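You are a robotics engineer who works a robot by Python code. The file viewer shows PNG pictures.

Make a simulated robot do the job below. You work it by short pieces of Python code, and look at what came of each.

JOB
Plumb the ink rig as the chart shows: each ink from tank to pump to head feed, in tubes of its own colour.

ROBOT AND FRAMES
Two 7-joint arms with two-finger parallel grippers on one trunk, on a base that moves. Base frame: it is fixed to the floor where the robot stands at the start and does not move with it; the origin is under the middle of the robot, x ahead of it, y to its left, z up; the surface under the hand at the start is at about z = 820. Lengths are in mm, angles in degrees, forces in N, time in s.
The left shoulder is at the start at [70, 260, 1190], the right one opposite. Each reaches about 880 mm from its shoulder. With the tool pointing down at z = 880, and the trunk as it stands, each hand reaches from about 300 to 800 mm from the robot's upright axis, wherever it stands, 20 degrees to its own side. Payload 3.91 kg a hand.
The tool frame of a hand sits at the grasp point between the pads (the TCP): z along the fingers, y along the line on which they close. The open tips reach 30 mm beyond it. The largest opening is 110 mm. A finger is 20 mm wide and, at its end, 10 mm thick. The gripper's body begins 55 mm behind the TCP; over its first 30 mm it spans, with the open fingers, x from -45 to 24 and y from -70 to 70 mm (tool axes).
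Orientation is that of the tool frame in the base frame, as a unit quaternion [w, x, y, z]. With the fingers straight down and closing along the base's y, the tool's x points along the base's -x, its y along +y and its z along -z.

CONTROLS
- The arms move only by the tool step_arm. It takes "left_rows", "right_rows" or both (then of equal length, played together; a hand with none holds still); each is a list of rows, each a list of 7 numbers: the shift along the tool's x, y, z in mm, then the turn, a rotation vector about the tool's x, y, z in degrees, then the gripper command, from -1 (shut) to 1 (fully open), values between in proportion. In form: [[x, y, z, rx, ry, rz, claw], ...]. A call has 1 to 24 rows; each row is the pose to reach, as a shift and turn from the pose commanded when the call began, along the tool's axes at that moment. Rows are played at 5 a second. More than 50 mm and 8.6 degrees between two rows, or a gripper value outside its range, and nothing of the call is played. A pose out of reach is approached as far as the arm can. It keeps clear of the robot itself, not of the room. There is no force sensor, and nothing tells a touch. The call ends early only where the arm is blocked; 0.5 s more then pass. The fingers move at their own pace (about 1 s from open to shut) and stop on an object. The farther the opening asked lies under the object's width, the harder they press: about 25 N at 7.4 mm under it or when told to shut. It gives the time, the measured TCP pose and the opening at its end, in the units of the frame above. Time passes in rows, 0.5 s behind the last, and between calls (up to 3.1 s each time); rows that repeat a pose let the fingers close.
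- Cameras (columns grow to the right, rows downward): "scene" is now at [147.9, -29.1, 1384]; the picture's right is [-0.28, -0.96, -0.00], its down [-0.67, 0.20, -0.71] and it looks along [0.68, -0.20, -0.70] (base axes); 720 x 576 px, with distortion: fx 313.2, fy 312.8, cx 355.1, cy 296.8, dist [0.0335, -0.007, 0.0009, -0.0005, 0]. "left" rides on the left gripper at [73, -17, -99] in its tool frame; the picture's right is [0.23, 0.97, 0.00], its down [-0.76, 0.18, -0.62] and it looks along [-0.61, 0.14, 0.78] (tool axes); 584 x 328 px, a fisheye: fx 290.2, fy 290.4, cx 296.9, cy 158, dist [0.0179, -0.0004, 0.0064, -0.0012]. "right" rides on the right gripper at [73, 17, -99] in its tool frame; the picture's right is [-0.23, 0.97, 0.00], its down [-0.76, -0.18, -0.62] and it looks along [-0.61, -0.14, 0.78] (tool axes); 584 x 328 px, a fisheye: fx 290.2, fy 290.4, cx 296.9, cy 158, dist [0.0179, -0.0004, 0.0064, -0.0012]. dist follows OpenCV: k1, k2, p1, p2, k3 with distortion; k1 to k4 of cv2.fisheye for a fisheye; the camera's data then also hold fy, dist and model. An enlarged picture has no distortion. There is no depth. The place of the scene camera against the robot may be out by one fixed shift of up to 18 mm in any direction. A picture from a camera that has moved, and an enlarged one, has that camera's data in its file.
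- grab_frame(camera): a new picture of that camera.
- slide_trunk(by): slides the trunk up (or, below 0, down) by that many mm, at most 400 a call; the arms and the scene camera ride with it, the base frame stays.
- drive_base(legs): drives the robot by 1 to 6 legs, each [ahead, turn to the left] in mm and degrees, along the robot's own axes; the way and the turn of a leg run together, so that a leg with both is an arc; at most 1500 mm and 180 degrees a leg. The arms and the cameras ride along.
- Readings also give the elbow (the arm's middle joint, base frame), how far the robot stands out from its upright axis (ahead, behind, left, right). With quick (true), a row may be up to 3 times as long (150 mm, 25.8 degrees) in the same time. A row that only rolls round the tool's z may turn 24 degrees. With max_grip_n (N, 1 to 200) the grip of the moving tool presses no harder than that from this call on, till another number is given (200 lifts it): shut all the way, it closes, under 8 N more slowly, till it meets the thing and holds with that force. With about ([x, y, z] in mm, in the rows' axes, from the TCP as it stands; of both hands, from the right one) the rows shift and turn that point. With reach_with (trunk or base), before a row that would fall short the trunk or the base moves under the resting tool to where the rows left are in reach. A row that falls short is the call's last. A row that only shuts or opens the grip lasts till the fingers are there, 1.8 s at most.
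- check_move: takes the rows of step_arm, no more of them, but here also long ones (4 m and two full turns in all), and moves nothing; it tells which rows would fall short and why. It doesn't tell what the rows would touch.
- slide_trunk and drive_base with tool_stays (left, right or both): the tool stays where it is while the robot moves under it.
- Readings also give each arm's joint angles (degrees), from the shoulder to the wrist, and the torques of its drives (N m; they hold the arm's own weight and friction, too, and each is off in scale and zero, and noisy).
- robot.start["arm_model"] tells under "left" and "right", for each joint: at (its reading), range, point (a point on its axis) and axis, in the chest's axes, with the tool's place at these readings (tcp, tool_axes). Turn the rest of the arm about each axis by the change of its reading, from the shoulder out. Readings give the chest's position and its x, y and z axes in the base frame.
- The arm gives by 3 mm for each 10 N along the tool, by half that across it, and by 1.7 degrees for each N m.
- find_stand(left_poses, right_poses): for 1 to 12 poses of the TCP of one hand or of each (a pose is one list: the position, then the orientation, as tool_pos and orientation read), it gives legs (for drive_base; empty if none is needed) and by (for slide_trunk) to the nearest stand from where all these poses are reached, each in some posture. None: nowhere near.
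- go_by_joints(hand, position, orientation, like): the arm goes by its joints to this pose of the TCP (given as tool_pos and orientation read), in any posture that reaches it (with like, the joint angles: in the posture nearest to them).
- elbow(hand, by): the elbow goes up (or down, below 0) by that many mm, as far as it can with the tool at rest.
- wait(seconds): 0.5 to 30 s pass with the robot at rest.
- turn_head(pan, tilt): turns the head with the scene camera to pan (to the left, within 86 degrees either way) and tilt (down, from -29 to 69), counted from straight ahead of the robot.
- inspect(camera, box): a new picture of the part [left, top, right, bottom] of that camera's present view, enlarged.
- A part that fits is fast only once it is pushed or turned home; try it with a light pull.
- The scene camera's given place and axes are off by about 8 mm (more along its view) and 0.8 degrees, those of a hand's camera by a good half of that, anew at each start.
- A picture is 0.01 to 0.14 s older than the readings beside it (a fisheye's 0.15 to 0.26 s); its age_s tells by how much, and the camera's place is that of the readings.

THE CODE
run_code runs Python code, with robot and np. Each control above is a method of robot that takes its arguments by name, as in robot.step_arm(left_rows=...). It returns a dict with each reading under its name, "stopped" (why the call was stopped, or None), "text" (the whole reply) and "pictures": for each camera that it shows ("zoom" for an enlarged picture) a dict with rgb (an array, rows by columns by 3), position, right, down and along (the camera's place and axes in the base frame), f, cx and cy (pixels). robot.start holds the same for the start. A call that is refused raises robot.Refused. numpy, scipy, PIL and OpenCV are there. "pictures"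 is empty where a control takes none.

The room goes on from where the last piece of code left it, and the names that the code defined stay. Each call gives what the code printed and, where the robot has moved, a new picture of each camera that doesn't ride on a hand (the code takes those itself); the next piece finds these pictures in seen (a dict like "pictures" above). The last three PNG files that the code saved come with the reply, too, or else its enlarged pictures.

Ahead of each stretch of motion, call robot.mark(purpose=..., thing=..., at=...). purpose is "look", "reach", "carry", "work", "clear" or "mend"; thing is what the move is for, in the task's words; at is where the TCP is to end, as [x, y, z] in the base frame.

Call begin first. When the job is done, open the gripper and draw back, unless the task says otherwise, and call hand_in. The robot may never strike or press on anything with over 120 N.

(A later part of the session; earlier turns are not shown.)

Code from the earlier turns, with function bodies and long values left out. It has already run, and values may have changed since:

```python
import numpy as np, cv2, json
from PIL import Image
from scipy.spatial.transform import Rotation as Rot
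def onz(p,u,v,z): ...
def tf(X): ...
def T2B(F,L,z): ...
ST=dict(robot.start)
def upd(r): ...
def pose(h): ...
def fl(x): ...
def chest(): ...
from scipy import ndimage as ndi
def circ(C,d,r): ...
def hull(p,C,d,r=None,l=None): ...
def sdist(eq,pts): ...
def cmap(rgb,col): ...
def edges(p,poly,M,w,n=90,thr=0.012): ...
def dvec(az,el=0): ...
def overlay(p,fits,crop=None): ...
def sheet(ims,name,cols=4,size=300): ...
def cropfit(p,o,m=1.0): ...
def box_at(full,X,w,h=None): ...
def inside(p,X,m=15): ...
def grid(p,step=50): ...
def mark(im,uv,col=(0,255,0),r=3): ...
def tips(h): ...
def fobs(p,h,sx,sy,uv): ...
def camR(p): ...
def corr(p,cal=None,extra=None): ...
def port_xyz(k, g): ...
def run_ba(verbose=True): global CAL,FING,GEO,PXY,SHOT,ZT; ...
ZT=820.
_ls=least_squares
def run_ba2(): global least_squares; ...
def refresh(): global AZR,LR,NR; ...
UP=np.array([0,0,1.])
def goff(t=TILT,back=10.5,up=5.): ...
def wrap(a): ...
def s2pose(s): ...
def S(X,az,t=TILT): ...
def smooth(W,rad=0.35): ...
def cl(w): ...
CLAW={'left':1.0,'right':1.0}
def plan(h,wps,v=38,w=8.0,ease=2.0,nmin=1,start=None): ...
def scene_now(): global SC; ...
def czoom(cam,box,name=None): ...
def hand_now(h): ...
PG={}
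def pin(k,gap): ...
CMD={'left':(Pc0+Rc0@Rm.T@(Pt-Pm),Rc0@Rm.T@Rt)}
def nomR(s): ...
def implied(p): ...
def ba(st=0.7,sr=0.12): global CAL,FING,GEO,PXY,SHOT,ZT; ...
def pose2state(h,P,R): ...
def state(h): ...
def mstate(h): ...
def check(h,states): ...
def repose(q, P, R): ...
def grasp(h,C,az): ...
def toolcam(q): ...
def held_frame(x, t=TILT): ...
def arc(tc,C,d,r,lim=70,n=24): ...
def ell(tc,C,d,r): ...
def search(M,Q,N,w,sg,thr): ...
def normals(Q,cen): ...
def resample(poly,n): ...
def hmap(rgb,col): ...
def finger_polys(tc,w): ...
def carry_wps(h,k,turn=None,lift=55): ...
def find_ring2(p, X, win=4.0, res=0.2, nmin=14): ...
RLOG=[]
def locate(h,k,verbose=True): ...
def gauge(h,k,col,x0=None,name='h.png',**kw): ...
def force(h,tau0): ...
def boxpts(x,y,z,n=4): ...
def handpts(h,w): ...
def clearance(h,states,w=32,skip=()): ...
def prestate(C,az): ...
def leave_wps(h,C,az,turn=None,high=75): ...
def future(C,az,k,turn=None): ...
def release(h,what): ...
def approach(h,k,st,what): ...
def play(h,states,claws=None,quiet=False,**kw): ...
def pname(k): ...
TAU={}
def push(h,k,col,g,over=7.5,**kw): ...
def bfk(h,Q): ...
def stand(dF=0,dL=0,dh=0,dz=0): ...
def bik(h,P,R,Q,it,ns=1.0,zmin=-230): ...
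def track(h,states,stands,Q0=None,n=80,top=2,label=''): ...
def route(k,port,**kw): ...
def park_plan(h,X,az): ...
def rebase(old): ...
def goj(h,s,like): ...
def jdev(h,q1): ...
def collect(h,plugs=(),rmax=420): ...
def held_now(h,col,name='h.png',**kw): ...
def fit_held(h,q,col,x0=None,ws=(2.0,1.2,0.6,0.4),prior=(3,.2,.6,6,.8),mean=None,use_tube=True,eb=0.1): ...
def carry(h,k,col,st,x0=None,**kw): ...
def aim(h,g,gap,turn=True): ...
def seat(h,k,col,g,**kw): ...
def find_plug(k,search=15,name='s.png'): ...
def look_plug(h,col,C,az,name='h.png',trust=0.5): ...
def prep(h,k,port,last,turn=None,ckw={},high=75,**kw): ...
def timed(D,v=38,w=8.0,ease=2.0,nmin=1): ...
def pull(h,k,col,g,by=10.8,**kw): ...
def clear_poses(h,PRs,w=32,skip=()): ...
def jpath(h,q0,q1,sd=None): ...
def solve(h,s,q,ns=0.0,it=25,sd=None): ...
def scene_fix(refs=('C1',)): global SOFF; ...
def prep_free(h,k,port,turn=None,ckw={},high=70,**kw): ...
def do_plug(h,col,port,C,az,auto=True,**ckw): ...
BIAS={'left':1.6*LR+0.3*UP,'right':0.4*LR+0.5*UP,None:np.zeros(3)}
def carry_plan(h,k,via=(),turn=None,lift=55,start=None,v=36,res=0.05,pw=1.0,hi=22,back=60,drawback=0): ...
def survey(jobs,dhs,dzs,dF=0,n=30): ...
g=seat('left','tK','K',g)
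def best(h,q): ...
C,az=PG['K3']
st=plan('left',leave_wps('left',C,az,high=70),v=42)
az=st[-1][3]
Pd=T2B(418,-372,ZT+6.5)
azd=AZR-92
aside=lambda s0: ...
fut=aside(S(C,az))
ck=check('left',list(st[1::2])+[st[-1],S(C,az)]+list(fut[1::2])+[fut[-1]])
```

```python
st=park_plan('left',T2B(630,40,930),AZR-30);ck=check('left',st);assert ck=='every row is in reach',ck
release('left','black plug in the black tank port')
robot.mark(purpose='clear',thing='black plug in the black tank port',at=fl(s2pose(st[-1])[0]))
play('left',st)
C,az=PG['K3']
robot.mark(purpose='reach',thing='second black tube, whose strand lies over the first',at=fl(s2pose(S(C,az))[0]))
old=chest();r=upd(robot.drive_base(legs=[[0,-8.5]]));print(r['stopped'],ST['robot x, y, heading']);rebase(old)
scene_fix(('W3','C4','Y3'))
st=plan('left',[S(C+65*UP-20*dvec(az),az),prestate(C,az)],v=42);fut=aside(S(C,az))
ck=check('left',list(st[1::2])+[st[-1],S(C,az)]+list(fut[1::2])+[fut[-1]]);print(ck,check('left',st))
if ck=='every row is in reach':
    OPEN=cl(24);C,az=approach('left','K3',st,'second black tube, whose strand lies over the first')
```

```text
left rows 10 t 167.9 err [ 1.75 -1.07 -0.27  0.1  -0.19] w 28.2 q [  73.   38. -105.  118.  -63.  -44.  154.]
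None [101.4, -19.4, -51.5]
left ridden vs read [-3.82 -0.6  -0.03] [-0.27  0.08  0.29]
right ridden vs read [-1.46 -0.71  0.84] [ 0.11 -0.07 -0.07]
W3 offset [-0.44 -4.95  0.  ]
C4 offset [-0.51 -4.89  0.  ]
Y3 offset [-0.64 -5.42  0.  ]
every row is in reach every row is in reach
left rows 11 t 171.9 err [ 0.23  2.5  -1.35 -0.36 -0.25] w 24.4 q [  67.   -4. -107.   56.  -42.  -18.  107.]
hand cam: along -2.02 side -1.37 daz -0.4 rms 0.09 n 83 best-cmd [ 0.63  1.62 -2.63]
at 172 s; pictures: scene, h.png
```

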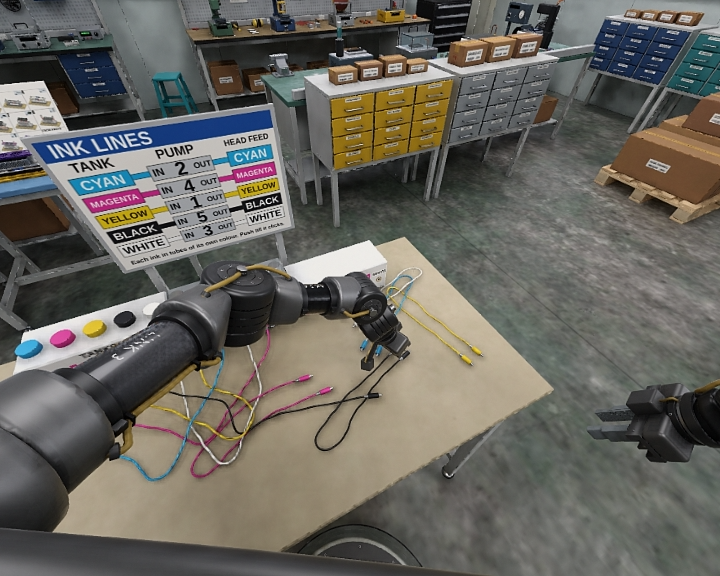

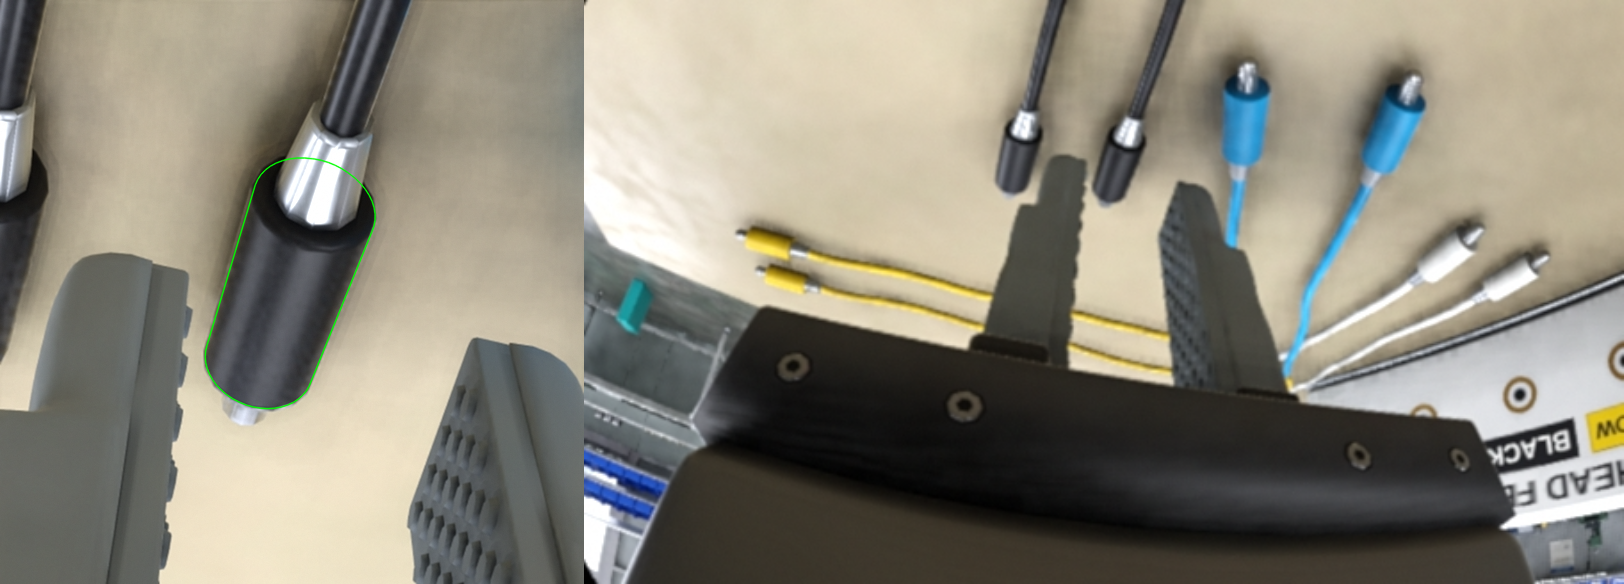

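```python
P_,R_,H=locate('left','hK')
print('implied-cmd',implied(H)[0]-CMD['left'][0],'read-cmd',pose('left')[0]-CMD['left'][0],'seen-cmd',P_-CMD['left'][0])
off=P_-CMD['left'][0];C=C.copy();C[2]=ZT+6-0.5*(off[2]+(pose('left')[0]-CMD['left'][0])[2]);print(C)
grasp('left',C,az);print(ST['left_width']);assert 9<ST['left_width']<13
Pd[2]=C[2]+0.8
fut=aside(state('left'));assert check('left',fut)=='every row is in reach'
robot.mark(purpose='carry',thing='second black tube, off the first one',at=fl(s2pose(fut[-1])[0]))
play('left',fut)
czoom('scene',[300,370,440,470],'a.png')
```

```text
rings [('hK', 144), ('hM', 52)] res 1.0 seen-cmd [ 0.38  0.9  -3.08] [ 0.21  0.26 -0.45]
implied-cmd [ 0.05  1.17 -4.08] read-cmd [ 1.24  2.14 -1.29] seen-cmd [ 0.67  0.7  -3.08]
[ 425.56 -533.28  826.95]
left rows 7 t 173.8 err [ 0.68  1.58 -2.41 -0.   -0.16] w 11.0 q [  65.   -7. -108.   47.  -40.  -15.  103.]
11.0
left rows 15 t 177.0 err [-1.02  2.12 -1.37 -0.28  0.04] w 11.0 q [  64.  -13. -113.   62.  -40.  -19.   98.]
at 177 s; pictures: scene, a.png
```

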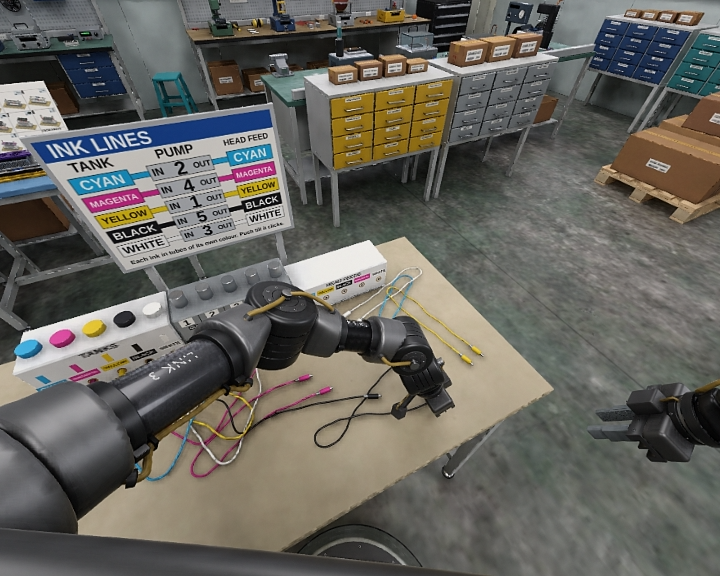

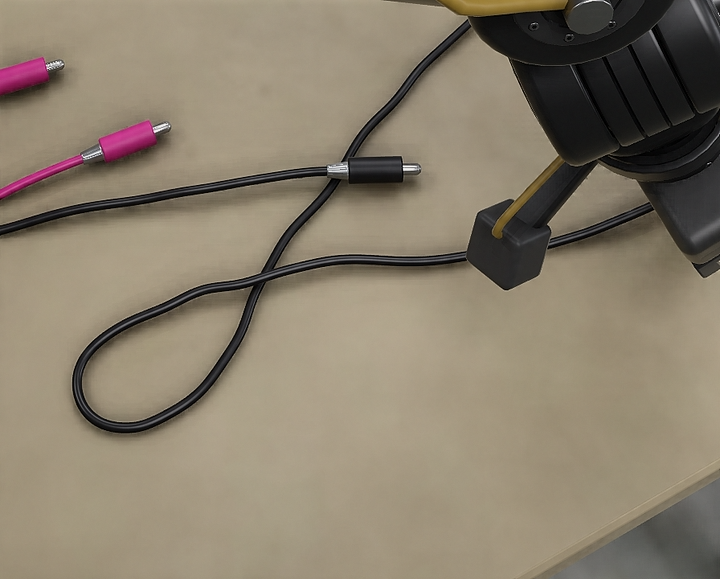

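```python
CMD['left']=(CMD['left'][0]+2.2*LR-1.8*UP,CMD['left'][1])
PG['K3']=(np.r_[state('left')[:2],ZT+6],state('left')[3])
find_plug('K1');C,az=PG['K1'];s0=state('left');az=s0[3]+wrap(az-s0[3])
st=plan('left',[S(s0[:3]+45*UP-8*dvec(s0[3]),s0[3]),S(C+55*UP-15*dvec(az),az),prestate(C,az)],v=30)
s_=S(C,az);K1kw=dict(lift=70,hi=35,res=.12,pw=1.2,via=[T2B(620,-170,930)]);fut=[s_]+list(carry_plan('left','I5',start=s_,**K1kw));fut.append(S(pin('I5',-9),fut[-1][3]))
ck=check('left',list(st[1::2])+[st[-1]]+fut[:1]+fut[1:-1:2]+fut[-1:]);print(ck)
if ck=='every row is in reach':
    release('left','second black tube')
    C,az=approach('left','K1',st,'black tube, second plug')
```

```text
K1 scene [ 494.76 -232.16  824.77] az -115.0 moved 2.4 rms 0.11 n 90
every row is in reach
left rows 11 t 180.5 err [-1.11 -0.44 -0.29 -0.14 -0.01] w 24.0 q [  72.   12. -116.   88.  -36.  -12.   75.]
hand cam: along 0.04 side -2.00 daz 0.4 rms 0.13 n 85 best-cmd [-0.76 -0.67 -0.07]
at 180 s; pictures: scene, s.png, h.png
```

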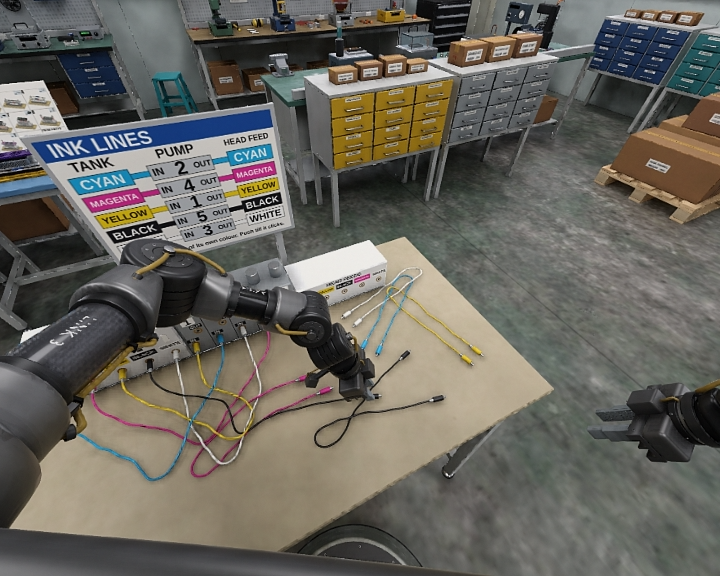

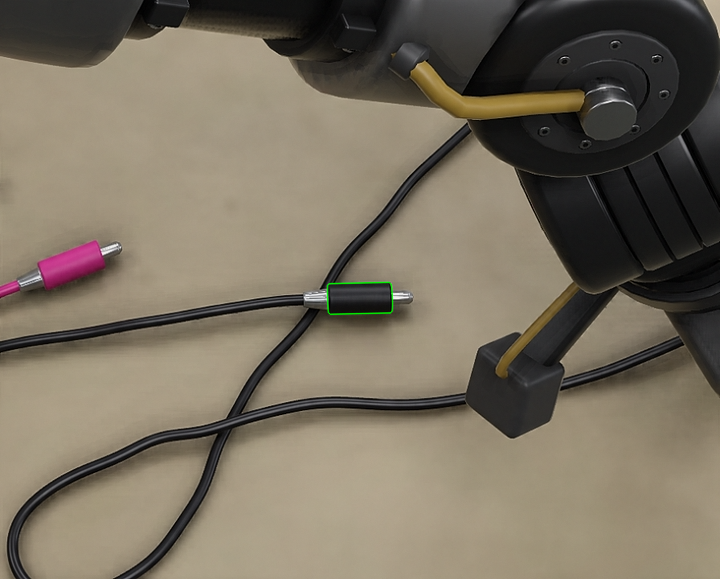

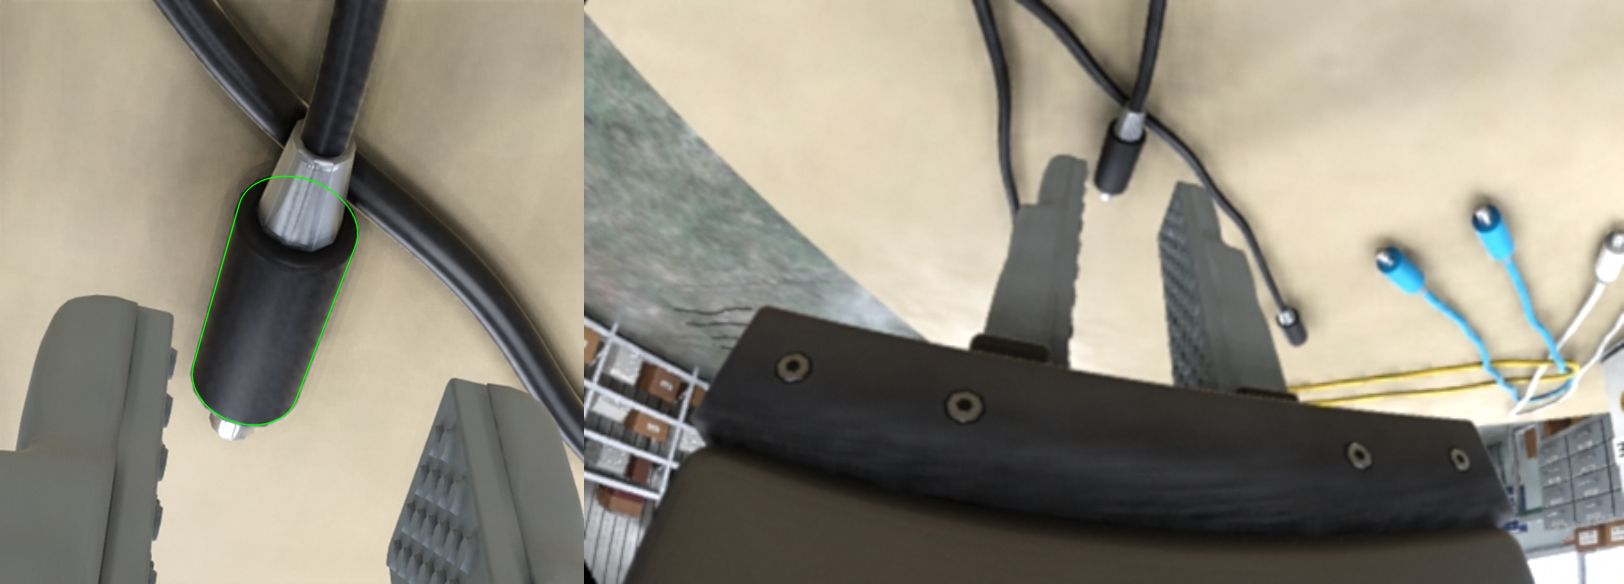

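```python
H=hand_now('left');B=best('left',H);q=repose(czoom('left',box_at(repose(H,*B),C,100)),*B)
M=ndi.gaussian_filter(cmap(q['rgb'],'K'),.7);x=np.array([C[0],C[1],az,0.]);mm=170/q['f']
mk=lambda x:hull(q,np.array([x[0],x[1],ZT+6+abs(12.4*np.sin(np.radians(x[3])))]),dvec(x[2],x[3]))
for w in (2,1.2,.8,.6):
    E=edges(q,mk(x)[0],M,w/mm,n=140);o=_ls(lambda x:sdist(mk(x)[1],E)*mm,x,loss='cauchy',f_scale=.2);x=o.x
print(x,tf(np.r_[x[:2],0]),tf(C),np.median(abs(o.fun)))
```

```text
[ 381.85 -388.08 -135.49    1.1 ] [ 493.01 -230.99    0.  ] [ 493.42 -230.43  824.83] 0.08272776199164675
at 180 s; pictures: 762_zoom.png
```

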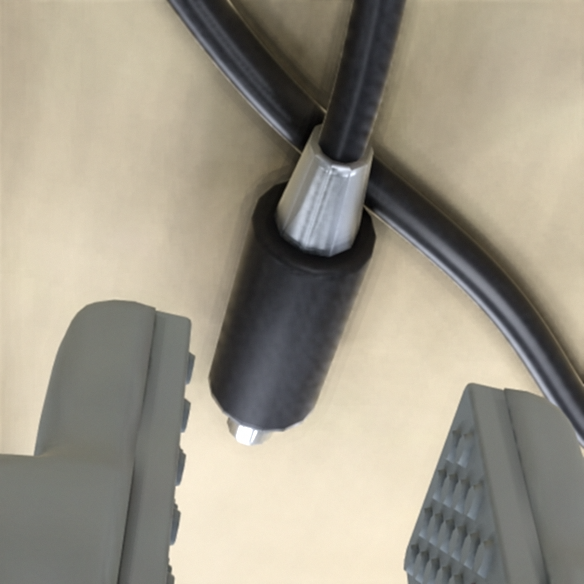

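```python
Cc=np.r_[x[:2],ZT+6]
for uv in [(285,120),(385,205),(440,240),(490,280),(530,335),(560,385)]:
    d=onz(q,*uv,ZT+2)-Cc;print(uv,round(d@dvec(x[2]),1),round(d@dvec(x[2]+90),1))
```

```text
(285, 120) -20.4 -5.3
(385, 205) -13.2 6.5
(440, 240) -10.4 13.1
(490, 280) -6.6 19.7
(530, 335) -0.1 26.5
(560, 385) 6.5 32.5
at 180 s; pictures: none, as the robot has not moved
```

```python
Cg=Cc-(B[0]-CMD['left'][0])+1.8*dvec(x[2])-1.0*dvec(x[2]+90)+0.5*UP
CLAW['left']=cl(18)
def grasp(h,C,az):
    st=list(plan(h,[S(C+8*UP-2*dvec(az),az),S(C,az)],v=12,ease=1.5))
    return play(h,st+[st[-1]],[CLAW[h]]*len(st)+[-1.0])
def do_plug(h,col,port,C,az,auto=True,**ckw):
    grasp(h,C,az);o=held_now(h,col,'a.png')
    assert abs(o['x'][0])<4.5 and abs(o['x'][3])<6 and o['rms']<0.14
    g=carry(h,port,col,carry_plan(h,port,**ckw),o['x'])
    if auto and np.hypot(*g['tip'][1:])<3.2 and np.abs(g['x']-o['x']).max()<2.5 and g['sh'][0]<-11.5 and len(RLOG[-1][2])>=3:
        Image.open('h.png').save('b.png');g=seat(h,port,col,g)
    return g
g=do_plug('left','K','I5',Cg,x[2],auto=False,v=30,**K1kw)
```

```text
left rows 6 t 182.4 err [ 0.96 -1.94  3.17  0.21  0.11] w 11.2 q [  69.   10. -118.   84.  -33.  -12.   74.]
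held [-2.87 -0.26 -0.38 -1.82  0.94] (72, 36, 20) rms 0.047
20 {'fing-rig': (21.1, 19), 'fing-table': (8.8, 0), 'fing-plug': (35.3, 19), 'body-rig': (22.1, 19), 'body-table': (80.2, 0), 'body-plug': (74.7, 19)}
left rows 20 t 186.8 err [ 0.18 -1.71  1.04 -0.4  -0.  ] w 11.1 q [ 66.  18. -92.  60. -61. -36. 156.]
rings [('I2', 60), ('O2', 66), ('I3', 100), ('O3', 30), ('I4', 64), ('I5', 56), ('hC', 144), ('hY', 144)] res 0.6 seen-cmd [ 0.73 -2.87 -0.46] [-0.02 -0.06 -0.31]
held [-2.75 -0.34 -0.53 -1.59  0.02] (67, 39, 14) rms 0.054 | shoulder [-18.    -1.73  -1.03] tip [-9.   -1.77 -1.27] yaw -0.3 pitch -1.5
at 187 s; pictures: scene, a.png, h.png
```

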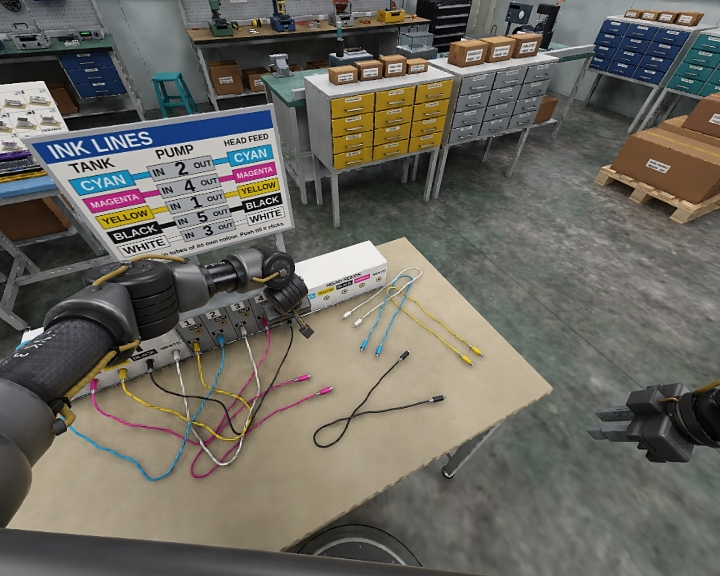

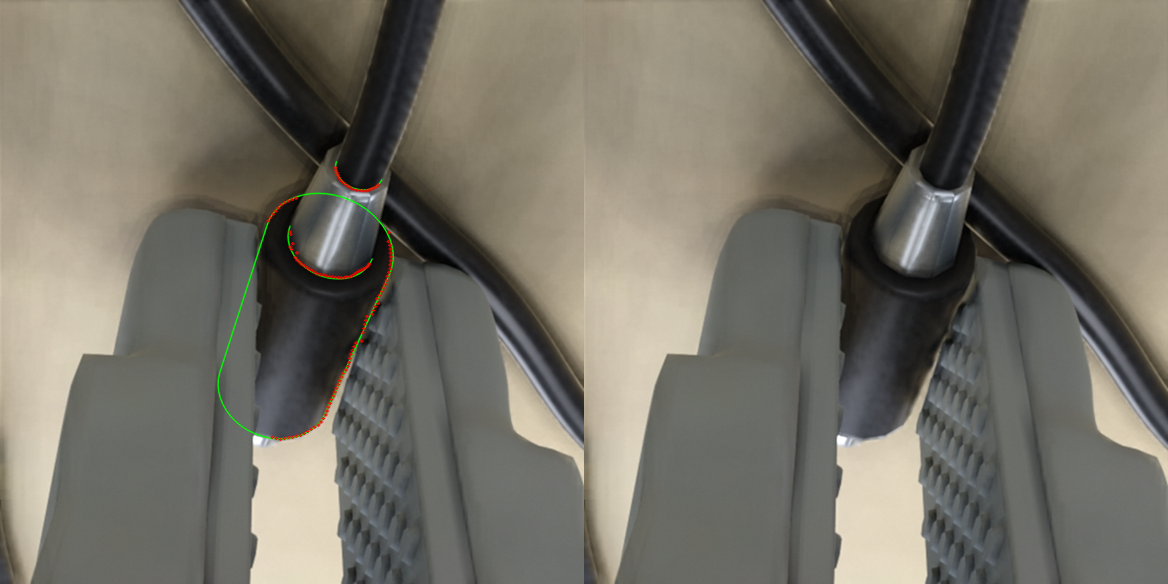

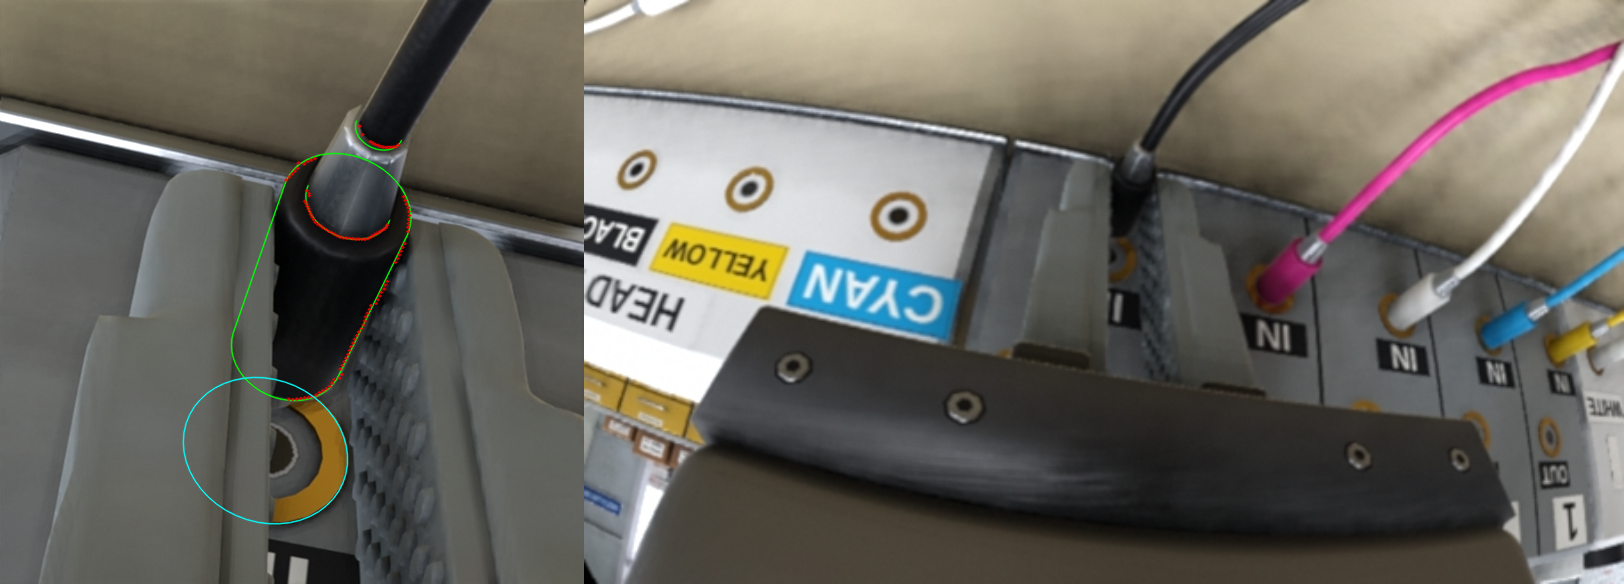

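```python
KW=dict(mean=np.array([0,-.12,-1.3,0,0]),prior=(3,.15,1.0,6,.8))
g=gauge('left','I5','K',g['x'],name='a.png',**KW)
g['tip'][1]+=0.3
g=seat('left','I5','K',g,**KW)
find_plug('M3');czoom('scene',[185,325,345,485],'b.png')
```

```text
rings [('I2', 60), ('O2', 66), ('I3', 100), ('O3', 30), ('I4', 64), ('I5', 56), ('hC', 144), ('hY', 144)] res 0.6 seen-cmd [ 0.73 -2.86 -0.46] [-0.02 -0.06 -0.31]
held [-1.34 -0.11 -1.62 -1.29 -0.04] (66, 40, 10) rms 0.050 | shoulder [-16.59  -1.52  -2.05] tip [-7.59 -1.57 -2.24] yaw -0.4 pitch -1.2
left rows 7 t 188.5 err [-6.4  -2.07  0.04 -0.58 -0.74] w 11.1 q [ 67.  18. -91.  54. -59. -33. 151.]
rings [('I2', 64), ('O2', 144), ('I3', 102), ('O3', 74), ('I4', 64), ('O5', 36), ('hC', 144), ('hY', 144)] res 0.6 seen-cmd [-8.62 -2.55 -0.76] [ 0.4   0.62 -0.62]
held [-1.42 -0.1  -1.38  0.4  -0.3 ] (64, 37, 20) rms 0.052 | shoulder [-2.3  -0.04  0.18] tip [ 6.69 -0.18  0.13] yaw -0.9 pitch -0.3
force [13.44 -0.8  -1.26]
M3 scene [619.79 -94.62 824.77] az -99.3 moved 7.0 rms 0.05 n 90
at 189 s; pictures: scene, h.png, s.png, b.png
```

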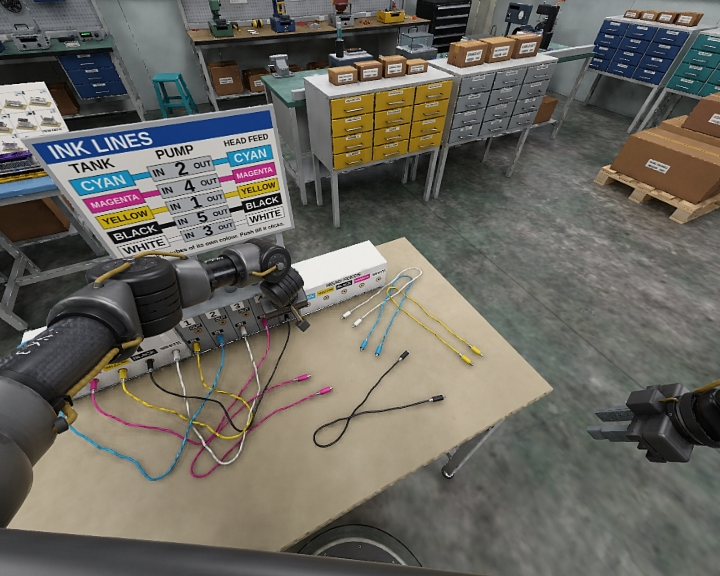

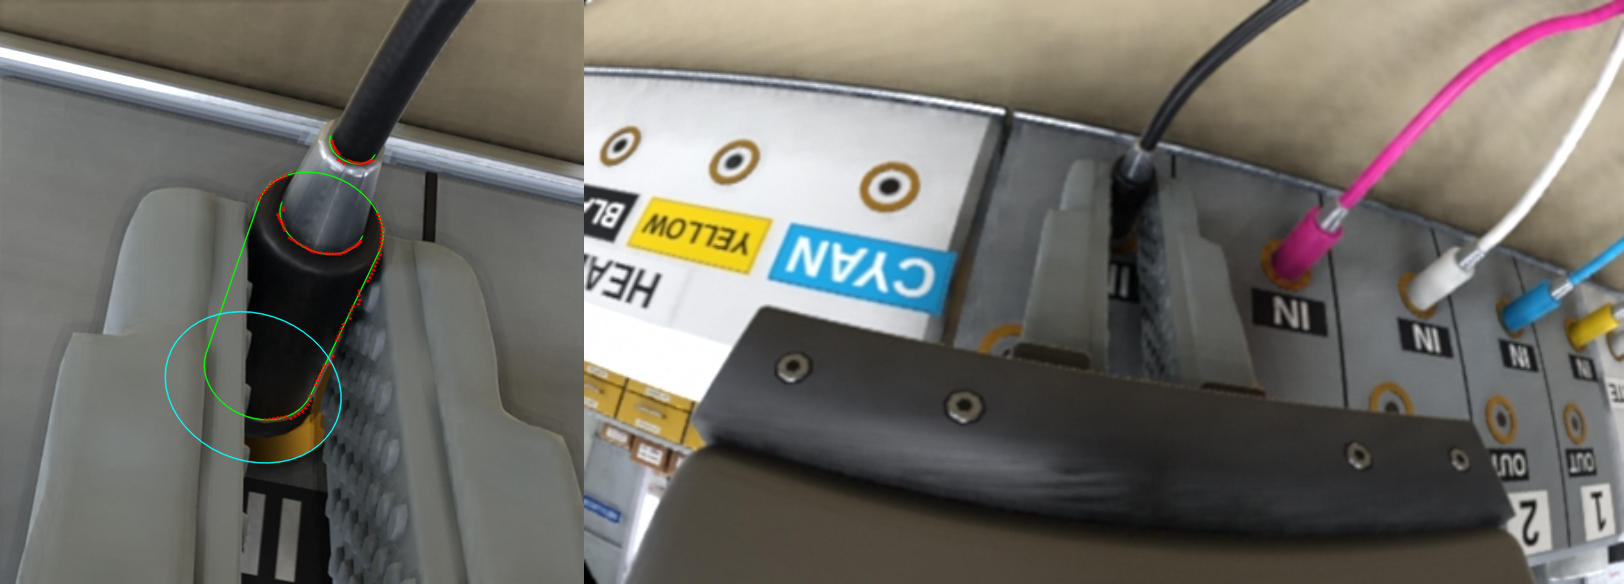

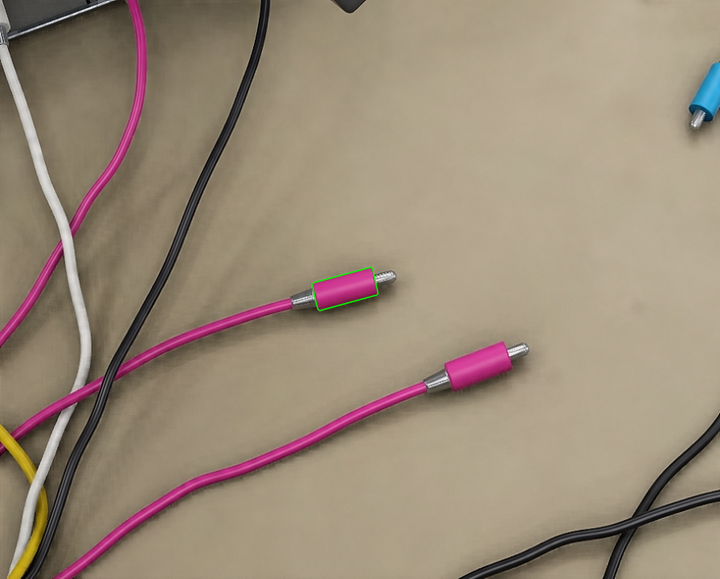

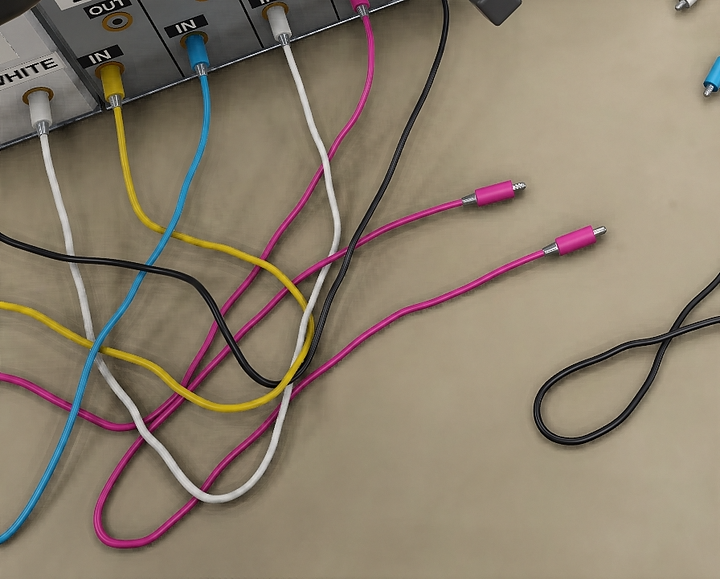

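```python
def more(h,k,col,g,by=3.5,**kw):
    s0=state(h);play(h,[s0+np.r_[NR*u*by,0,0] for u in (.7,1)])
    g2=gauge(h,k,col,g['x'],**kw);g2['F']=force(h,TAU[h]);print('force',g2['F']);return g2
g=more('left','I5','K',g,**KW)
if g['sh'][0]>-0.9:
    g=pull('left','I5','K',g,by=(-(g['P']-CMD['left'][0])@NR)+3.0,**KW)
```

```text
left rows 2 t 189.1 err [-9.98 -2.02  0.06 -0.66 -1.12] w 11.1 q [ 67.  18. -91.  54. -59. -32. 150.]
rings [('I2', 60), ('O2', 144), ('I3', 100), ('O3', 82), ('I4', 64), ('O5', 42), ('hC', 144), ('hY', 144)] res 0.7 seen-cmd [-8.82 -2.53 -0.77] [ 0.47  0.77 -0.68]
held [-1.42 -0.1  -1.43  0.27  0.03] (62, 40, 20) rms 0.040 | shoulder [0.91 0.05 0.02] tip [ 9.91 -0.05 -0.08] yaw -0.6 pitch -0.6
force [17.93 -0.18  0.29]
left rows 3 t 189.9 err [ 1.88 -2.1  -0.27 -0.42  0.13] w 11.1 q [ 66.  18. -91.  56. -59. -35. 152.]
rings [('I2', 60), ('O2', 144), ('I3', 98), ('O3', 78), ('I4', 60), ('O5', 40), ('hC', 144), ('hY', 144)] res 0.6 seen-cmd [ 2.71 -2.54 -1.24] [ 0.07  0.01 -0.52]
held [-1.37 -0.1  -1.08  1.79  0.19] (61, 40, 20) rms 0.044 | shoulder [1.08 0.08 0.61] tip [10.08  0.03  0.89] yaw -0.3 pitch 1.8
force [-1.31  1.46 -0.66]
HOLDS I5
at 190 s; pictures: scene, h.png
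```

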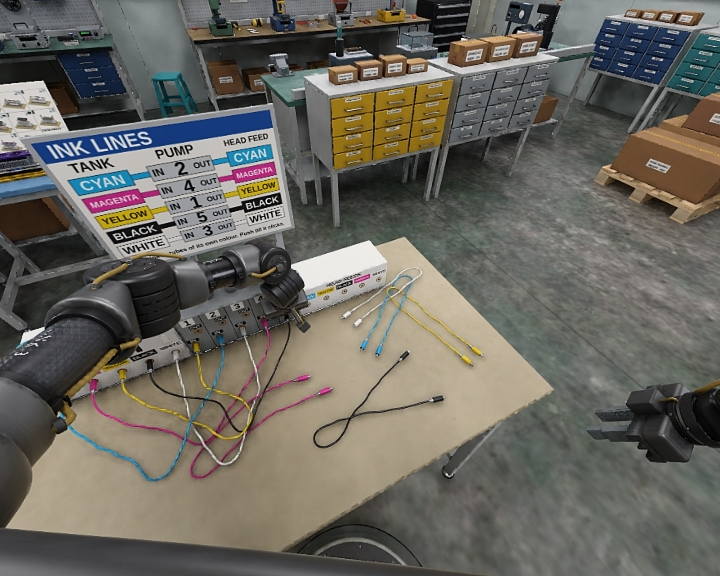

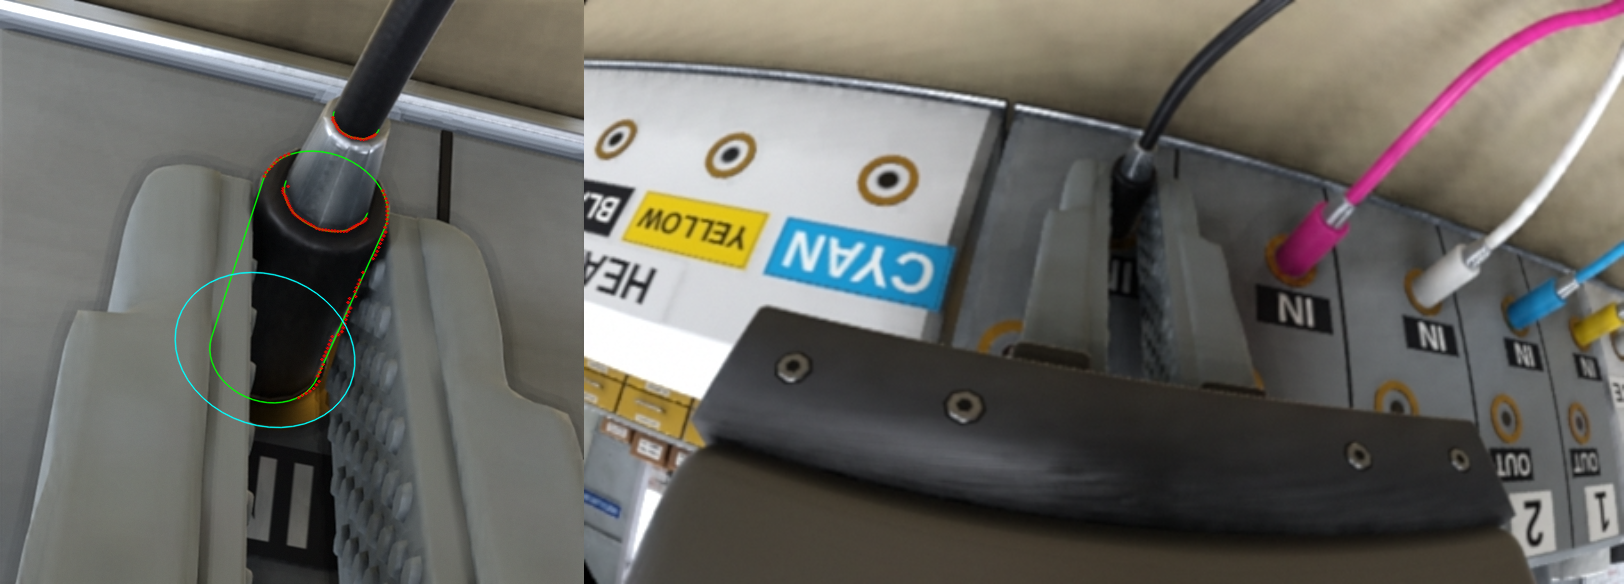

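```python
OPEN=cl(28)
BIAS['left']=2.2*LR+0.4*UP
_push=push
def push(h,k,col,g,over=8.5,**kw): return _push(h,k,col,g,over,**kw)
def seat(h,k,col,g,**kw):
    g=push(h,k,col,g,**kw)
    ok=lambda g:np.hypot(*g['tip'][1:])<1.4 and len(RLOG[-1][2])>=2
    if -3.6<g['sh'][0]<-0.9 and ok(g): g=more(h,k,col,g,**kw)
    if g['sh'][0]>-0.9 and ok(g): g=pull(h,k,col,g,by=float(np.clip(-(g['P']-CMD[h][0])@NR+3.2,9,13.5)),**kw)
    return g
M3kw=dict(lift=70,hi=15,res=.1,pw=1.0,back=50)
st,ok=prep('left','M3','O4','I5',high=60,ckw=M3kw)
if ok:
    release('left','black plug in pump 5 IN')
    C,az=approach('left','M3',st,'second magenta tube, first plug')
```

```text
18 {'fing-rig': (9.5, 0), 'fing-table': (25.0, 17), 'fing-plug': (25.7, 0), 'body-rig': (10.5, 0), 'body-table': (96.4, 17), 'body-plug': (79.7, 0)}
every row is in reach | every row is in reach
left rows 18 t 194.4 err [ 0.08 -1.04  1.29 -0.2  -0.11] w 28.0 q [  64.   38. -102.   93.  -40.  -14.   66.]
hand cam: along 0.40 side -1.54 daz 0.7 rms 0.13 n 79 best-cmd [-0.58 -0.64  0.38]
at 194 s; pictures: scene, h.png
```

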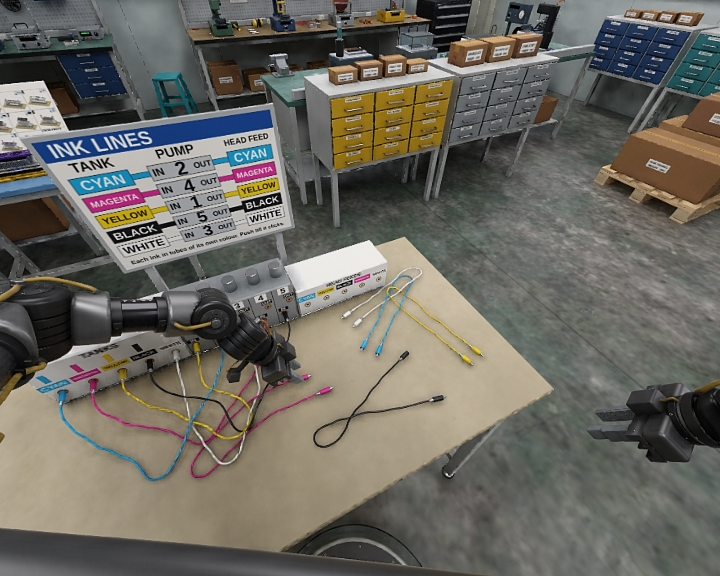

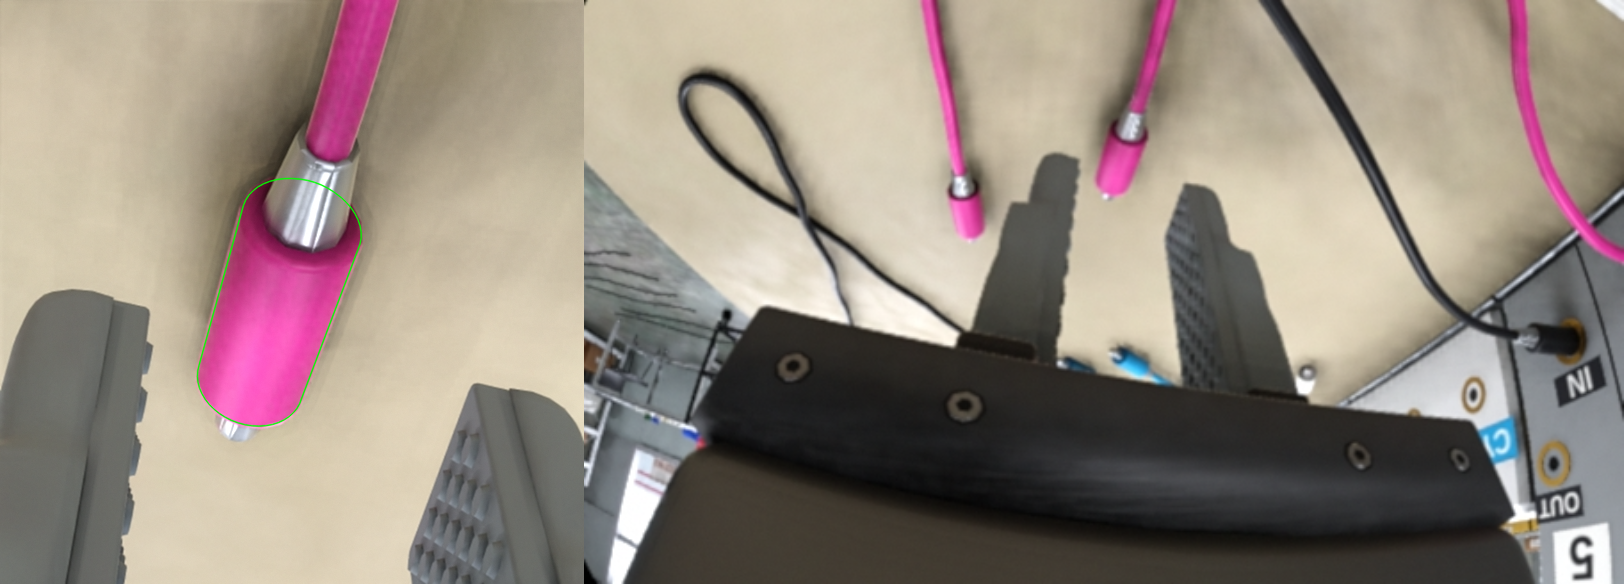

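```python
g=do_plug('left','M','O4',C,az,v=28,**M3kw)
```

```text
left rows 6 t 196.3 err [ 1.87 -0.56  0.98 -0.2  -0.06] w 10.8 q [  61.   36. -102.   89.  -38.  -14.   64.]
held [-0.83 -0.03  0.65 -0.22 -0.16] (67, 38, 20) rms 0.034
18 {'fing-rig': (21.1, 17), 'fing-table': (7.4, 0), 'fing-plug': (36.7, 17), 'body-rig': (22.1, 17), 'body-table': (78.7, 0), 'body-plug': (79.5, 0)}
left rows 18 t 200.5 err [ 0.76 -1.25  0.02 -0.24  0.07] w 10.8 q [ 69.  27. -89.  74. -70. -38. 164.]
rings [('O1', 144), ('I2', 60), ('O2', 144), ('I3', 100), ('O3', 144), ('I4', 30), ('O4', 42), ('I5', 84), ('O5', 144), ('hC', 144), ('hY', 144)] res 1.1 seen-cmd [ 0.59 -2.16 -0.64] [ 0.16 -0.03 -0.26]
held [-0.91 -0.13  0.6   0.59 -0.4 ] (65, 40, 20) rms 0.050 | shoulder [-16.33  -0.23   0.47] tip [-7.33 -0.33  0.56] yaw -0.7 pitch 0.6
left rows 6 t 204.5 err [-7.06 -1.24 -0.3  -0.45 -0.76] w 10.8 q [ 70.  26. -89.  69. -68. -35. 158.]
rings [('O1', 144), ('I2', 62), ('O2', 144), ('I3', 102), ('O3', 144), ('I4', 30), ('I5', 78), ('O5', 144), ('hC', 144), ('hY', 144)] res 0.9 seen-cmd [-9.89 -2.33 -0.3 ] [ 0.55  0.64 -0.43]
held [-1.05 -0.12  0.63  1.21 -0.25] (55, 40, 20) rms 0.038 | shoulder [-2.47 -0.03  0.1 ] tip [ 6.53 -0.14  0.17] yaw -0.7 pitch 0.4
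force [14.08 -0.12  1.07]
left rows 2 t 205.1 err [-10.47  -1.2   -0.31  -0.43  -1.24] w 10.7 q [ 70.  26. -89.  68. -68. -34. 157.]
rings [('O1', 144), ('I2', 58), ('O2', 144), ('I3', 100), ('O3', 144), ('I4', 32), ('I5', 74), ('O5', 144), ('hC', 144), ('hY', 144)] res 0.8 seen-cmd [-9.9  -2.34 -0.35] [ 0.65  0.94 -0.47]
held [-1.15 -0.09  0.48  0.93  0.24] (68, 40, 20) rms 0.041 | shoulder [ 0.77  0.08 -0.29] tip [ 9.77  0.05 -0.32] yaw -0.2 pitch -0.2
force [19.69 -0.69  2.15]
left rows 3 t 206.0 err [ 2.73 -1.29 -0.46 -0.17  0.34] w 10.8 q [ 69.  26. -89.  71. -68. -37. 160.]
rings [('O1', 144), ('I2', 58), ('O2', 144), ('I3', 100), ('O3', 144), ('I4', 32), ('I5', 80), ('O5', 144), ('hC', 144), ('hY', 144)] res 1.4 seen-cmd [ 2.8  -2.36 -0.77] [ 0.09 -0.09 -0.26]
held [-1.28 -0.09  0.53  0.65  0.29] (66, 40, 20) rms 0.042 | shoulder [ 0.77  0.09 -0.24] tip [ 9.77  0.09 -0.13] yaw 0.0 pitch 0.7
force [-5.26  0.56  0.1 ]
HOLDS O4
at 206 s; pictures: scene, a.png, b.png, h.png
```

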